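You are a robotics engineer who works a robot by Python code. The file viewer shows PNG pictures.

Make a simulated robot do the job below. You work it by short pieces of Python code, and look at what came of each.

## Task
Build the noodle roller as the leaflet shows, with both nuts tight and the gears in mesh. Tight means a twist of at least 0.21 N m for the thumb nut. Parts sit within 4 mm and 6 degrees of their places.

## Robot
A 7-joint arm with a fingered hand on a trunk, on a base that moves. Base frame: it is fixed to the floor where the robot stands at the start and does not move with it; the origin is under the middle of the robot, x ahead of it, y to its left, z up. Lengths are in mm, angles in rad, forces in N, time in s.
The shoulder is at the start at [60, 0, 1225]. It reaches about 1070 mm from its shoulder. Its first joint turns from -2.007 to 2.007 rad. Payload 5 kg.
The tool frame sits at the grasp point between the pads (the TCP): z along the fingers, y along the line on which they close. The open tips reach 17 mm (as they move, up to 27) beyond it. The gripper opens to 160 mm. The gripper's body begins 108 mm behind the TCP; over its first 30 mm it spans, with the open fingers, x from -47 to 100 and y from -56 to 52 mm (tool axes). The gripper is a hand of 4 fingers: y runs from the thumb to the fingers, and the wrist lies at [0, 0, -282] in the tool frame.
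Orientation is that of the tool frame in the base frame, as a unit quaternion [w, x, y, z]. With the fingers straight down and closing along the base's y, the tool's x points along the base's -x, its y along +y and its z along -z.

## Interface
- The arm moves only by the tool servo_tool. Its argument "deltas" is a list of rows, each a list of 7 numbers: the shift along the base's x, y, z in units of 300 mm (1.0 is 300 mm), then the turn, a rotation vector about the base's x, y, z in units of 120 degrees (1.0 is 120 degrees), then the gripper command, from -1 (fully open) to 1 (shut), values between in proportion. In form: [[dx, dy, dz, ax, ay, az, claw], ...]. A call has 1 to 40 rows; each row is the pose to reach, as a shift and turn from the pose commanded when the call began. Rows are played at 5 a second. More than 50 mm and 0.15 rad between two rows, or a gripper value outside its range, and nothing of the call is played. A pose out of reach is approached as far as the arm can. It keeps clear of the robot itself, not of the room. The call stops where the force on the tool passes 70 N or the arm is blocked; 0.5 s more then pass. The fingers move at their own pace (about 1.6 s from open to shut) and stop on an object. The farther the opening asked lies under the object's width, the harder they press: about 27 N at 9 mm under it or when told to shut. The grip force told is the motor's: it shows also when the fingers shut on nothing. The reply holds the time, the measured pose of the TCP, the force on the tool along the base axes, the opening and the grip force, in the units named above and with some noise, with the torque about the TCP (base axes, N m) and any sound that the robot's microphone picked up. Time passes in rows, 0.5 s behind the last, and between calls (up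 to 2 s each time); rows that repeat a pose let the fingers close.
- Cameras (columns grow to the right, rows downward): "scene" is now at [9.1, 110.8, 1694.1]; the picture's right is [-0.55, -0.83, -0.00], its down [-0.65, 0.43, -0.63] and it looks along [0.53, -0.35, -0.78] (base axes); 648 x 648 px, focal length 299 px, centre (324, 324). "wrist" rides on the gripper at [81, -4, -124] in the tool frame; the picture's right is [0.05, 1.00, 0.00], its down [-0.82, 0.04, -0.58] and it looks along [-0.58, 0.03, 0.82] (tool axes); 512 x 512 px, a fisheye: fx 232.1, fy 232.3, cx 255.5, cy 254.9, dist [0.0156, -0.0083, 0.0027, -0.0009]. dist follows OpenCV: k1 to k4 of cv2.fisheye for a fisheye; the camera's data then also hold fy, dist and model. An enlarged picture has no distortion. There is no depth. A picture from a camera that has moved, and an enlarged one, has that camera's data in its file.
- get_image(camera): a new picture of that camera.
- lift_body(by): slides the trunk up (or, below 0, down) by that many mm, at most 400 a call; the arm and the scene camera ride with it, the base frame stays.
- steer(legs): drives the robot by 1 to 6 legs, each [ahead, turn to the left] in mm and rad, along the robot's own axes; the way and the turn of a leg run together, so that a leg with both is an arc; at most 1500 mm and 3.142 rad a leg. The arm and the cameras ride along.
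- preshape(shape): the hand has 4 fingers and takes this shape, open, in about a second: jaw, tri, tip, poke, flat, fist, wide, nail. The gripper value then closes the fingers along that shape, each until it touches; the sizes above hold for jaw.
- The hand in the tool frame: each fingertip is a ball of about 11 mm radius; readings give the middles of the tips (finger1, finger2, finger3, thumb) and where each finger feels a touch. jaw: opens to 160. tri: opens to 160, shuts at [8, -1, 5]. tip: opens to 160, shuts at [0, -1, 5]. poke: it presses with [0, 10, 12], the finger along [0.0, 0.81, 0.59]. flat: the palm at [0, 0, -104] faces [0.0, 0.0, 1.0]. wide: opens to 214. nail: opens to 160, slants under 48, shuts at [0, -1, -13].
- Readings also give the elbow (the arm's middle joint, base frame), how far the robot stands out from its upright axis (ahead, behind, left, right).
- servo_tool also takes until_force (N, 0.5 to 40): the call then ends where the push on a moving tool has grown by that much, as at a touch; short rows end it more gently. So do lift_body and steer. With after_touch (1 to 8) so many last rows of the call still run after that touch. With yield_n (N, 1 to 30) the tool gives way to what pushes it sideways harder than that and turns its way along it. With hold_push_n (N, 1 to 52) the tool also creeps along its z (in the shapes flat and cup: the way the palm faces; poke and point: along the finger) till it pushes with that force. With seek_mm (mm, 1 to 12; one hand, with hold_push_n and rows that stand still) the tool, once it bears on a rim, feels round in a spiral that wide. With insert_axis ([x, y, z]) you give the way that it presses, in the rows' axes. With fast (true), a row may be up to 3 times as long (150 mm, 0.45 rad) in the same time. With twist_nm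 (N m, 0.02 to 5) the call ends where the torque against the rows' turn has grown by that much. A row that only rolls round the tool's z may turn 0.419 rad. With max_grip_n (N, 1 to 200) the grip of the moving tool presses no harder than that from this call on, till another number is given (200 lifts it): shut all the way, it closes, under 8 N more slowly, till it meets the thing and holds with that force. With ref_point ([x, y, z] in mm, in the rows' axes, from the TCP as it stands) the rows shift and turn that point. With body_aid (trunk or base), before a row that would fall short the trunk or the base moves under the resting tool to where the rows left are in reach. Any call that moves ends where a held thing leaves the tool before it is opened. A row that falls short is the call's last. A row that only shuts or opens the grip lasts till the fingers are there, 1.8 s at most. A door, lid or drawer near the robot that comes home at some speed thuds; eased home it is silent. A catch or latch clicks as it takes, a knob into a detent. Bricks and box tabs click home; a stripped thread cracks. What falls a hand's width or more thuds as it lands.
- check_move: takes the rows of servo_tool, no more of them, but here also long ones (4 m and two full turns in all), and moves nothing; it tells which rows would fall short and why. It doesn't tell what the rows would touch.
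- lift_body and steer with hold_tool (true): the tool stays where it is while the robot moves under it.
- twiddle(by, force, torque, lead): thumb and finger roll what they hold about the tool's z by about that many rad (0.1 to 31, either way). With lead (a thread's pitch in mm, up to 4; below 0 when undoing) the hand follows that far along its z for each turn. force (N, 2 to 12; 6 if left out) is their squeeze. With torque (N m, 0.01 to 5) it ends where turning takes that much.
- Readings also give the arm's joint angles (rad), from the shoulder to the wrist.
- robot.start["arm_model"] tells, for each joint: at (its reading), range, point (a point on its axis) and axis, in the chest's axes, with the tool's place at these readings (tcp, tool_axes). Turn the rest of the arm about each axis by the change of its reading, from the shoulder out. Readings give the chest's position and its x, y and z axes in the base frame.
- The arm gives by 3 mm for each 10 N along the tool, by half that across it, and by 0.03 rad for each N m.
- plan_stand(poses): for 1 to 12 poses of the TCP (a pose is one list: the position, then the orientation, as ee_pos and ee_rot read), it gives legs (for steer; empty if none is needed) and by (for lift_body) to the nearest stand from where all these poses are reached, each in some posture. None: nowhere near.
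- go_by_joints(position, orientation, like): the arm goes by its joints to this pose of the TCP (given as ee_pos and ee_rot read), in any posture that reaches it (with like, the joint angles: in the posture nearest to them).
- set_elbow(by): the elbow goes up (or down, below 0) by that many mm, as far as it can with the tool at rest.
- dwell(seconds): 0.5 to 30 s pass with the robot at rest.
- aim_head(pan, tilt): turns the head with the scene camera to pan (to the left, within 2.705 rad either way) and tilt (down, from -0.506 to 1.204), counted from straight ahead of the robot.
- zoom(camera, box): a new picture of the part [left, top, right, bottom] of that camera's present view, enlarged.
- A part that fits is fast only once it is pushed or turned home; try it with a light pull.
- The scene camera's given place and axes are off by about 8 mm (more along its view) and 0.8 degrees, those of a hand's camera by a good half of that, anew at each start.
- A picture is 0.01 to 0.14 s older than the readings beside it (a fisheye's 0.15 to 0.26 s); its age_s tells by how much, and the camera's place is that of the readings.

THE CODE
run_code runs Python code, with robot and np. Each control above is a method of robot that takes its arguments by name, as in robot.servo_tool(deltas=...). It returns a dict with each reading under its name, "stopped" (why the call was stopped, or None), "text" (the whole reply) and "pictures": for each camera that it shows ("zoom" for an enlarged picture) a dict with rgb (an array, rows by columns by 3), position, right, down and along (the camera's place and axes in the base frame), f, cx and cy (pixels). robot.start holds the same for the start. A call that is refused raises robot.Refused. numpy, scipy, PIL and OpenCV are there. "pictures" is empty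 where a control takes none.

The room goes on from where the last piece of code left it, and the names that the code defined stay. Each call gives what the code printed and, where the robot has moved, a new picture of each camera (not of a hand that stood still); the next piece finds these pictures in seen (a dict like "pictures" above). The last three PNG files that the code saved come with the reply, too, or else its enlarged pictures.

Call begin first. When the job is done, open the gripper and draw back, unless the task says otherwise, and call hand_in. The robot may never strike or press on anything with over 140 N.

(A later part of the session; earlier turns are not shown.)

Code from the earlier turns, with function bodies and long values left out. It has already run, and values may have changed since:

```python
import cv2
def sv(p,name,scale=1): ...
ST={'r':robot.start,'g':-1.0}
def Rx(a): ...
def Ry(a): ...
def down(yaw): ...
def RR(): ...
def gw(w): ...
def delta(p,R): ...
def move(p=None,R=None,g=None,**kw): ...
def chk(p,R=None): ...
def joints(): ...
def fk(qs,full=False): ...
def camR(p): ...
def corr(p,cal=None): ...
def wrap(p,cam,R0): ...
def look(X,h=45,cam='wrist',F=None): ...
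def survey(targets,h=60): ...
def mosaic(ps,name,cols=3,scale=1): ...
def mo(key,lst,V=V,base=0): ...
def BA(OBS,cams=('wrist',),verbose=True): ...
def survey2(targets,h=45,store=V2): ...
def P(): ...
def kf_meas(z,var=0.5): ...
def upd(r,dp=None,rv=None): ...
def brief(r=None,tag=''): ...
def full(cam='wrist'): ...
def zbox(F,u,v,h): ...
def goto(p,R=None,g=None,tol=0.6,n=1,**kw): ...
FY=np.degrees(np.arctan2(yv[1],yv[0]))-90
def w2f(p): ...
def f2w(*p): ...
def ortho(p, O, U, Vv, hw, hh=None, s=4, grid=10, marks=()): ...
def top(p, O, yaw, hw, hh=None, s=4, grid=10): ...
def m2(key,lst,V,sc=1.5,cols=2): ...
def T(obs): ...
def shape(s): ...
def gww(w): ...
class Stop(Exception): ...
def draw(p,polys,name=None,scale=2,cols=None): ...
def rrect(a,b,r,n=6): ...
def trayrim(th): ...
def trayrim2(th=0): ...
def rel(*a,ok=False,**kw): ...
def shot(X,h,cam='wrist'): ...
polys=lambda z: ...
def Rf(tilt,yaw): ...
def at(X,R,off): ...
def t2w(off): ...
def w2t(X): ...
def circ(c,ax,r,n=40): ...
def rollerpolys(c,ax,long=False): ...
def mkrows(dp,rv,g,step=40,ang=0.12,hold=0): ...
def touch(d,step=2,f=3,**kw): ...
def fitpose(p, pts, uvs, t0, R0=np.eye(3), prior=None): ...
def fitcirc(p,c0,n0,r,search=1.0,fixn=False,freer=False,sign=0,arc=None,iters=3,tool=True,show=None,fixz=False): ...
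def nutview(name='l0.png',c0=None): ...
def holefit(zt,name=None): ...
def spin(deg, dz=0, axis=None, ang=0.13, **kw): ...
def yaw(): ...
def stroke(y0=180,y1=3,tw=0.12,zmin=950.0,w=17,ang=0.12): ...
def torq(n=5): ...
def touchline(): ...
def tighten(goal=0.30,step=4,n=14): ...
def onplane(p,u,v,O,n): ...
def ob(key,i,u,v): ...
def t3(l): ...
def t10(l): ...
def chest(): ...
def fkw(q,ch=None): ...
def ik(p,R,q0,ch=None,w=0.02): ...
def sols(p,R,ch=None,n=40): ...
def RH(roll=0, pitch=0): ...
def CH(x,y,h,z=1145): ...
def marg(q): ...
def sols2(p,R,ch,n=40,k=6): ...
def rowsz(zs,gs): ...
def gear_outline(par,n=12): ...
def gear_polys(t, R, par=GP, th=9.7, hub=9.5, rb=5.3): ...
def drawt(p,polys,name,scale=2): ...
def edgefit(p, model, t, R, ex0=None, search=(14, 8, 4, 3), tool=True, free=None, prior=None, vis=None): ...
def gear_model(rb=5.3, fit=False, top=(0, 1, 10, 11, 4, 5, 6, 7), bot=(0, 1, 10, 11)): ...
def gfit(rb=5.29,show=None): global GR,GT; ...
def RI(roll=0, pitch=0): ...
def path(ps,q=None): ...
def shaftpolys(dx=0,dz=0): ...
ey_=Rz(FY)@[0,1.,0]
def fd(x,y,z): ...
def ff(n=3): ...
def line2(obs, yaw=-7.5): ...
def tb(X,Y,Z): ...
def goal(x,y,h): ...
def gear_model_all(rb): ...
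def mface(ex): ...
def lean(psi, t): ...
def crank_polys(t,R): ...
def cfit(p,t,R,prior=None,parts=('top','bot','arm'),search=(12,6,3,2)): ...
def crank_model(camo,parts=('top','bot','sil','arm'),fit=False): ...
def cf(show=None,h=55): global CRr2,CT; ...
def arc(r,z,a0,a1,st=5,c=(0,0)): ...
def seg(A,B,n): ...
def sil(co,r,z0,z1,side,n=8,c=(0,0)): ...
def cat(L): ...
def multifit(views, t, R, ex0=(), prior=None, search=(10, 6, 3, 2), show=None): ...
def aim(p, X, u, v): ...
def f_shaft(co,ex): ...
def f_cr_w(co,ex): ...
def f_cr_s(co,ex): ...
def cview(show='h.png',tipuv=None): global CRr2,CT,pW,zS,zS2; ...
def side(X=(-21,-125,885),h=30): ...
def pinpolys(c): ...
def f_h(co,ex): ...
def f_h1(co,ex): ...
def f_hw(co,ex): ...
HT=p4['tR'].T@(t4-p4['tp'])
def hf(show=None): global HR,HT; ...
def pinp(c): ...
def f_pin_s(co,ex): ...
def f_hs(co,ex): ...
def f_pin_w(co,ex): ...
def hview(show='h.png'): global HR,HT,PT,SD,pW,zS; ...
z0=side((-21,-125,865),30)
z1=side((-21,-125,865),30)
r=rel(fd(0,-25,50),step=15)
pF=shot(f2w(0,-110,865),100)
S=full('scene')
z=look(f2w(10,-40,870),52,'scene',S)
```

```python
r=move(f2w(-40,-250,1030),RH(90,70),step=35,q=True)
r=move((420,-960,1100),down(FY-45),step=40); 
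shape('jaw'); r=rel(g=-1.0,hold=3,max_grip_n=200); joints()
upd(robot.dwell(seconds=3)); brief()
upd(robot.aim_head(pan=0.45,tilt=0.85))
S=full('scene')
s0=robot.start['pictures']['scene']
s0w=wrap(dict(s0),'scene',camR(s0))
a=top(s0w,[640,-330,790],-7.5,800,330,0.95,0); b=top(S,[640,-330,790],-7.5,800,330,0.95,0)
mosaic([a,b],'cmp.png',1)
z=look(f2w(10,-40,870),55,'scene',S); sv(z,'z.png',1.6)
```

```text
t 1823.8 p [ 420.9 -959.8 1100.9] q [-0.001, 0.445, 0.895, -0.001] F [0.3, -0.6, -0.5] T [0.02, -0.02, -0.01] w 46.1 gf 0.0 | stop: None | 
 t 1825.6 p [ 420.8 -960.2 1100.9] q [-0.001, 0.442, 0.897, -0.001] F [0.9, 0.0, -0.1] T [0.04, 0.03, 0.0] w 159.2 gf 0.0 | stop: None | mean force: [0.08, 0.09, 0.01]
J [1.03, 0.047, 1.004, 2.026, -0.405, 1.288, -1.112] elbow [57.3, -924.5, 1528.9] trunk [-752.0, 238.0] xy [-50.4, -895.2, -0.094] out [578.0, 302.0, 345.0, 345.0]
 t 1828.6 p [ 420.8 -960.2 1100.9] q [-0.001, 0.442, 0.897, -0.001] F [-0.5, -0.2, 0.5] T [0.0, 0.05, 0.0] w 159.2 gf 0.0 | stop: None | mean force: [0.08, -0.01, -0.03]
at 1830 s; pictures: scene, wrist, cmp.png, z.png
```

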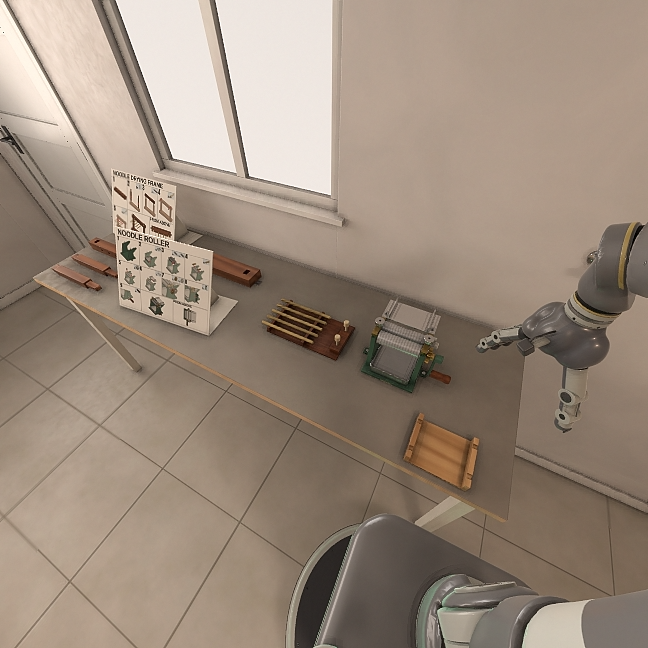

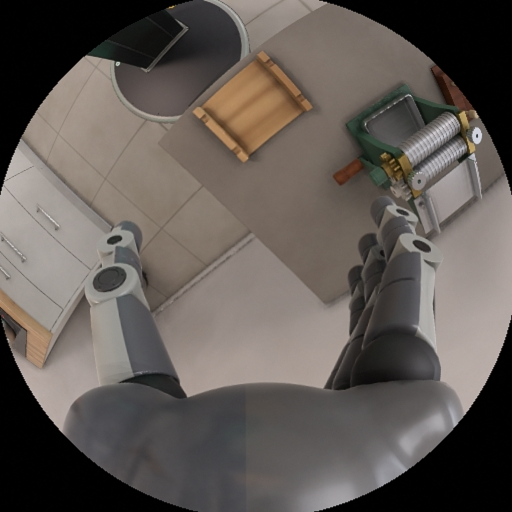

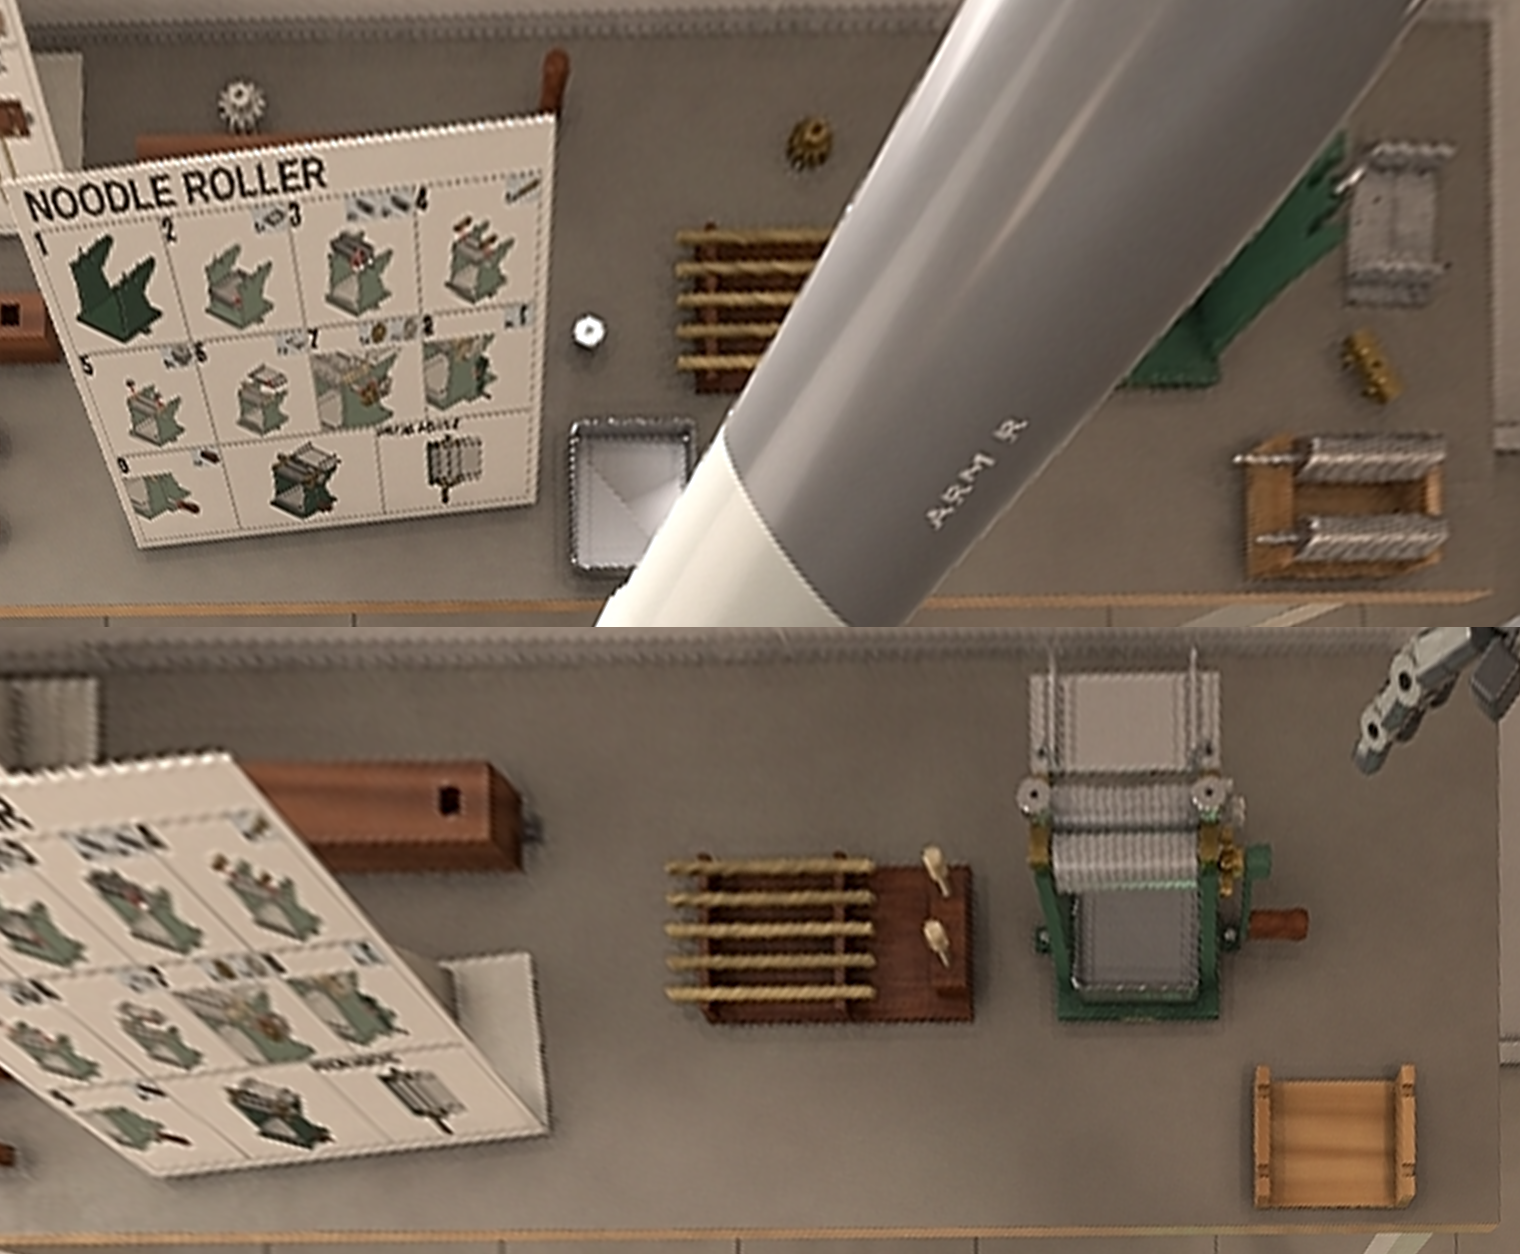

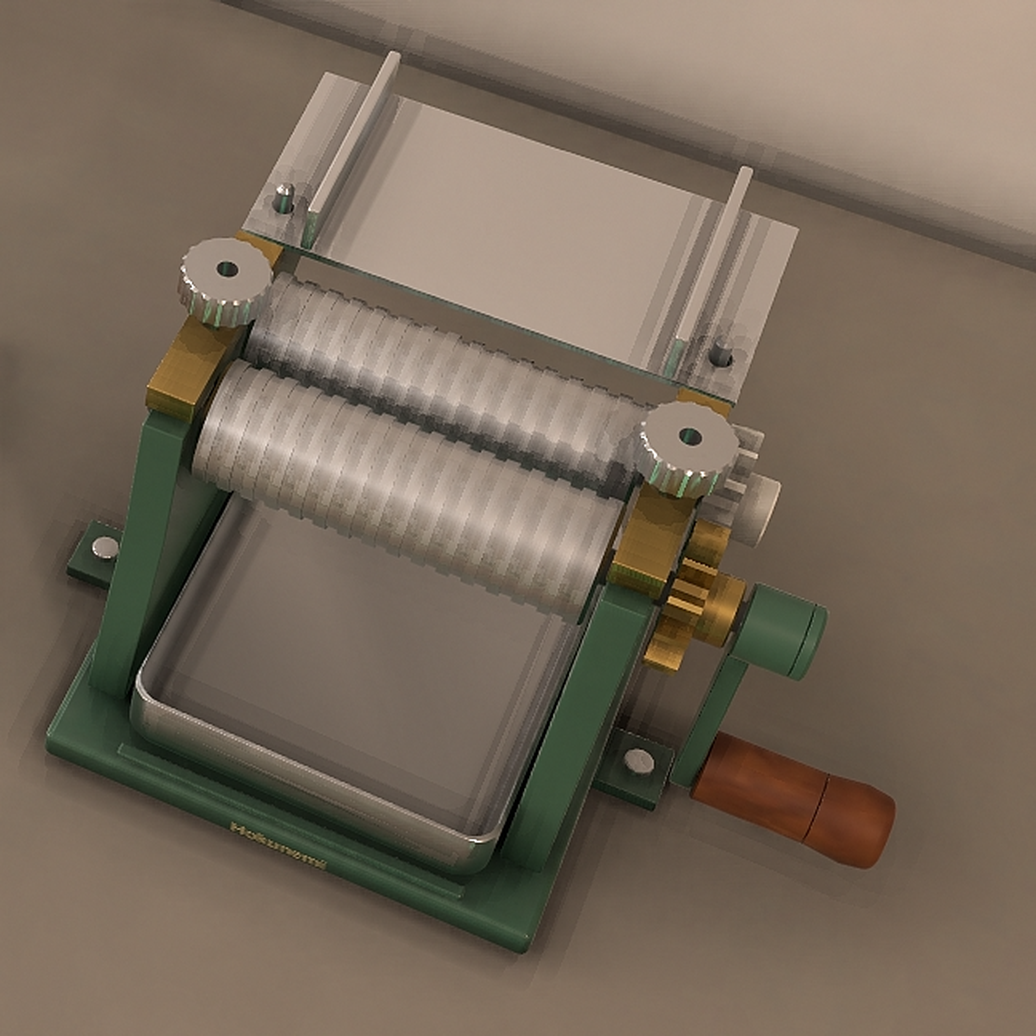

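```python
r = robot.get_image(camera="scene")
from PIL import Image
Image.fromarray(r["pictures"]["scene"]["rgb"]).save("final_scene.png")
print(r["text"])
```

```text
taken
at 1830 s; pictures: final_scene.png
```

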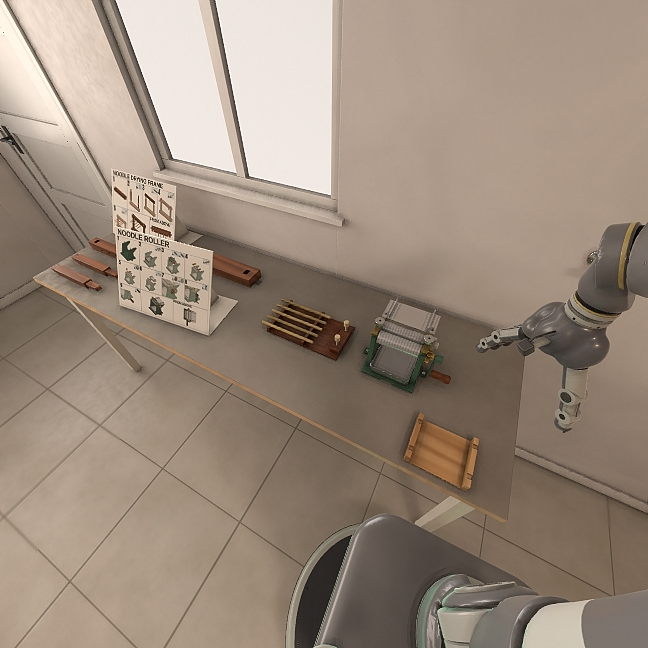

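Request:
hand_in()

```text
Handed in.
```

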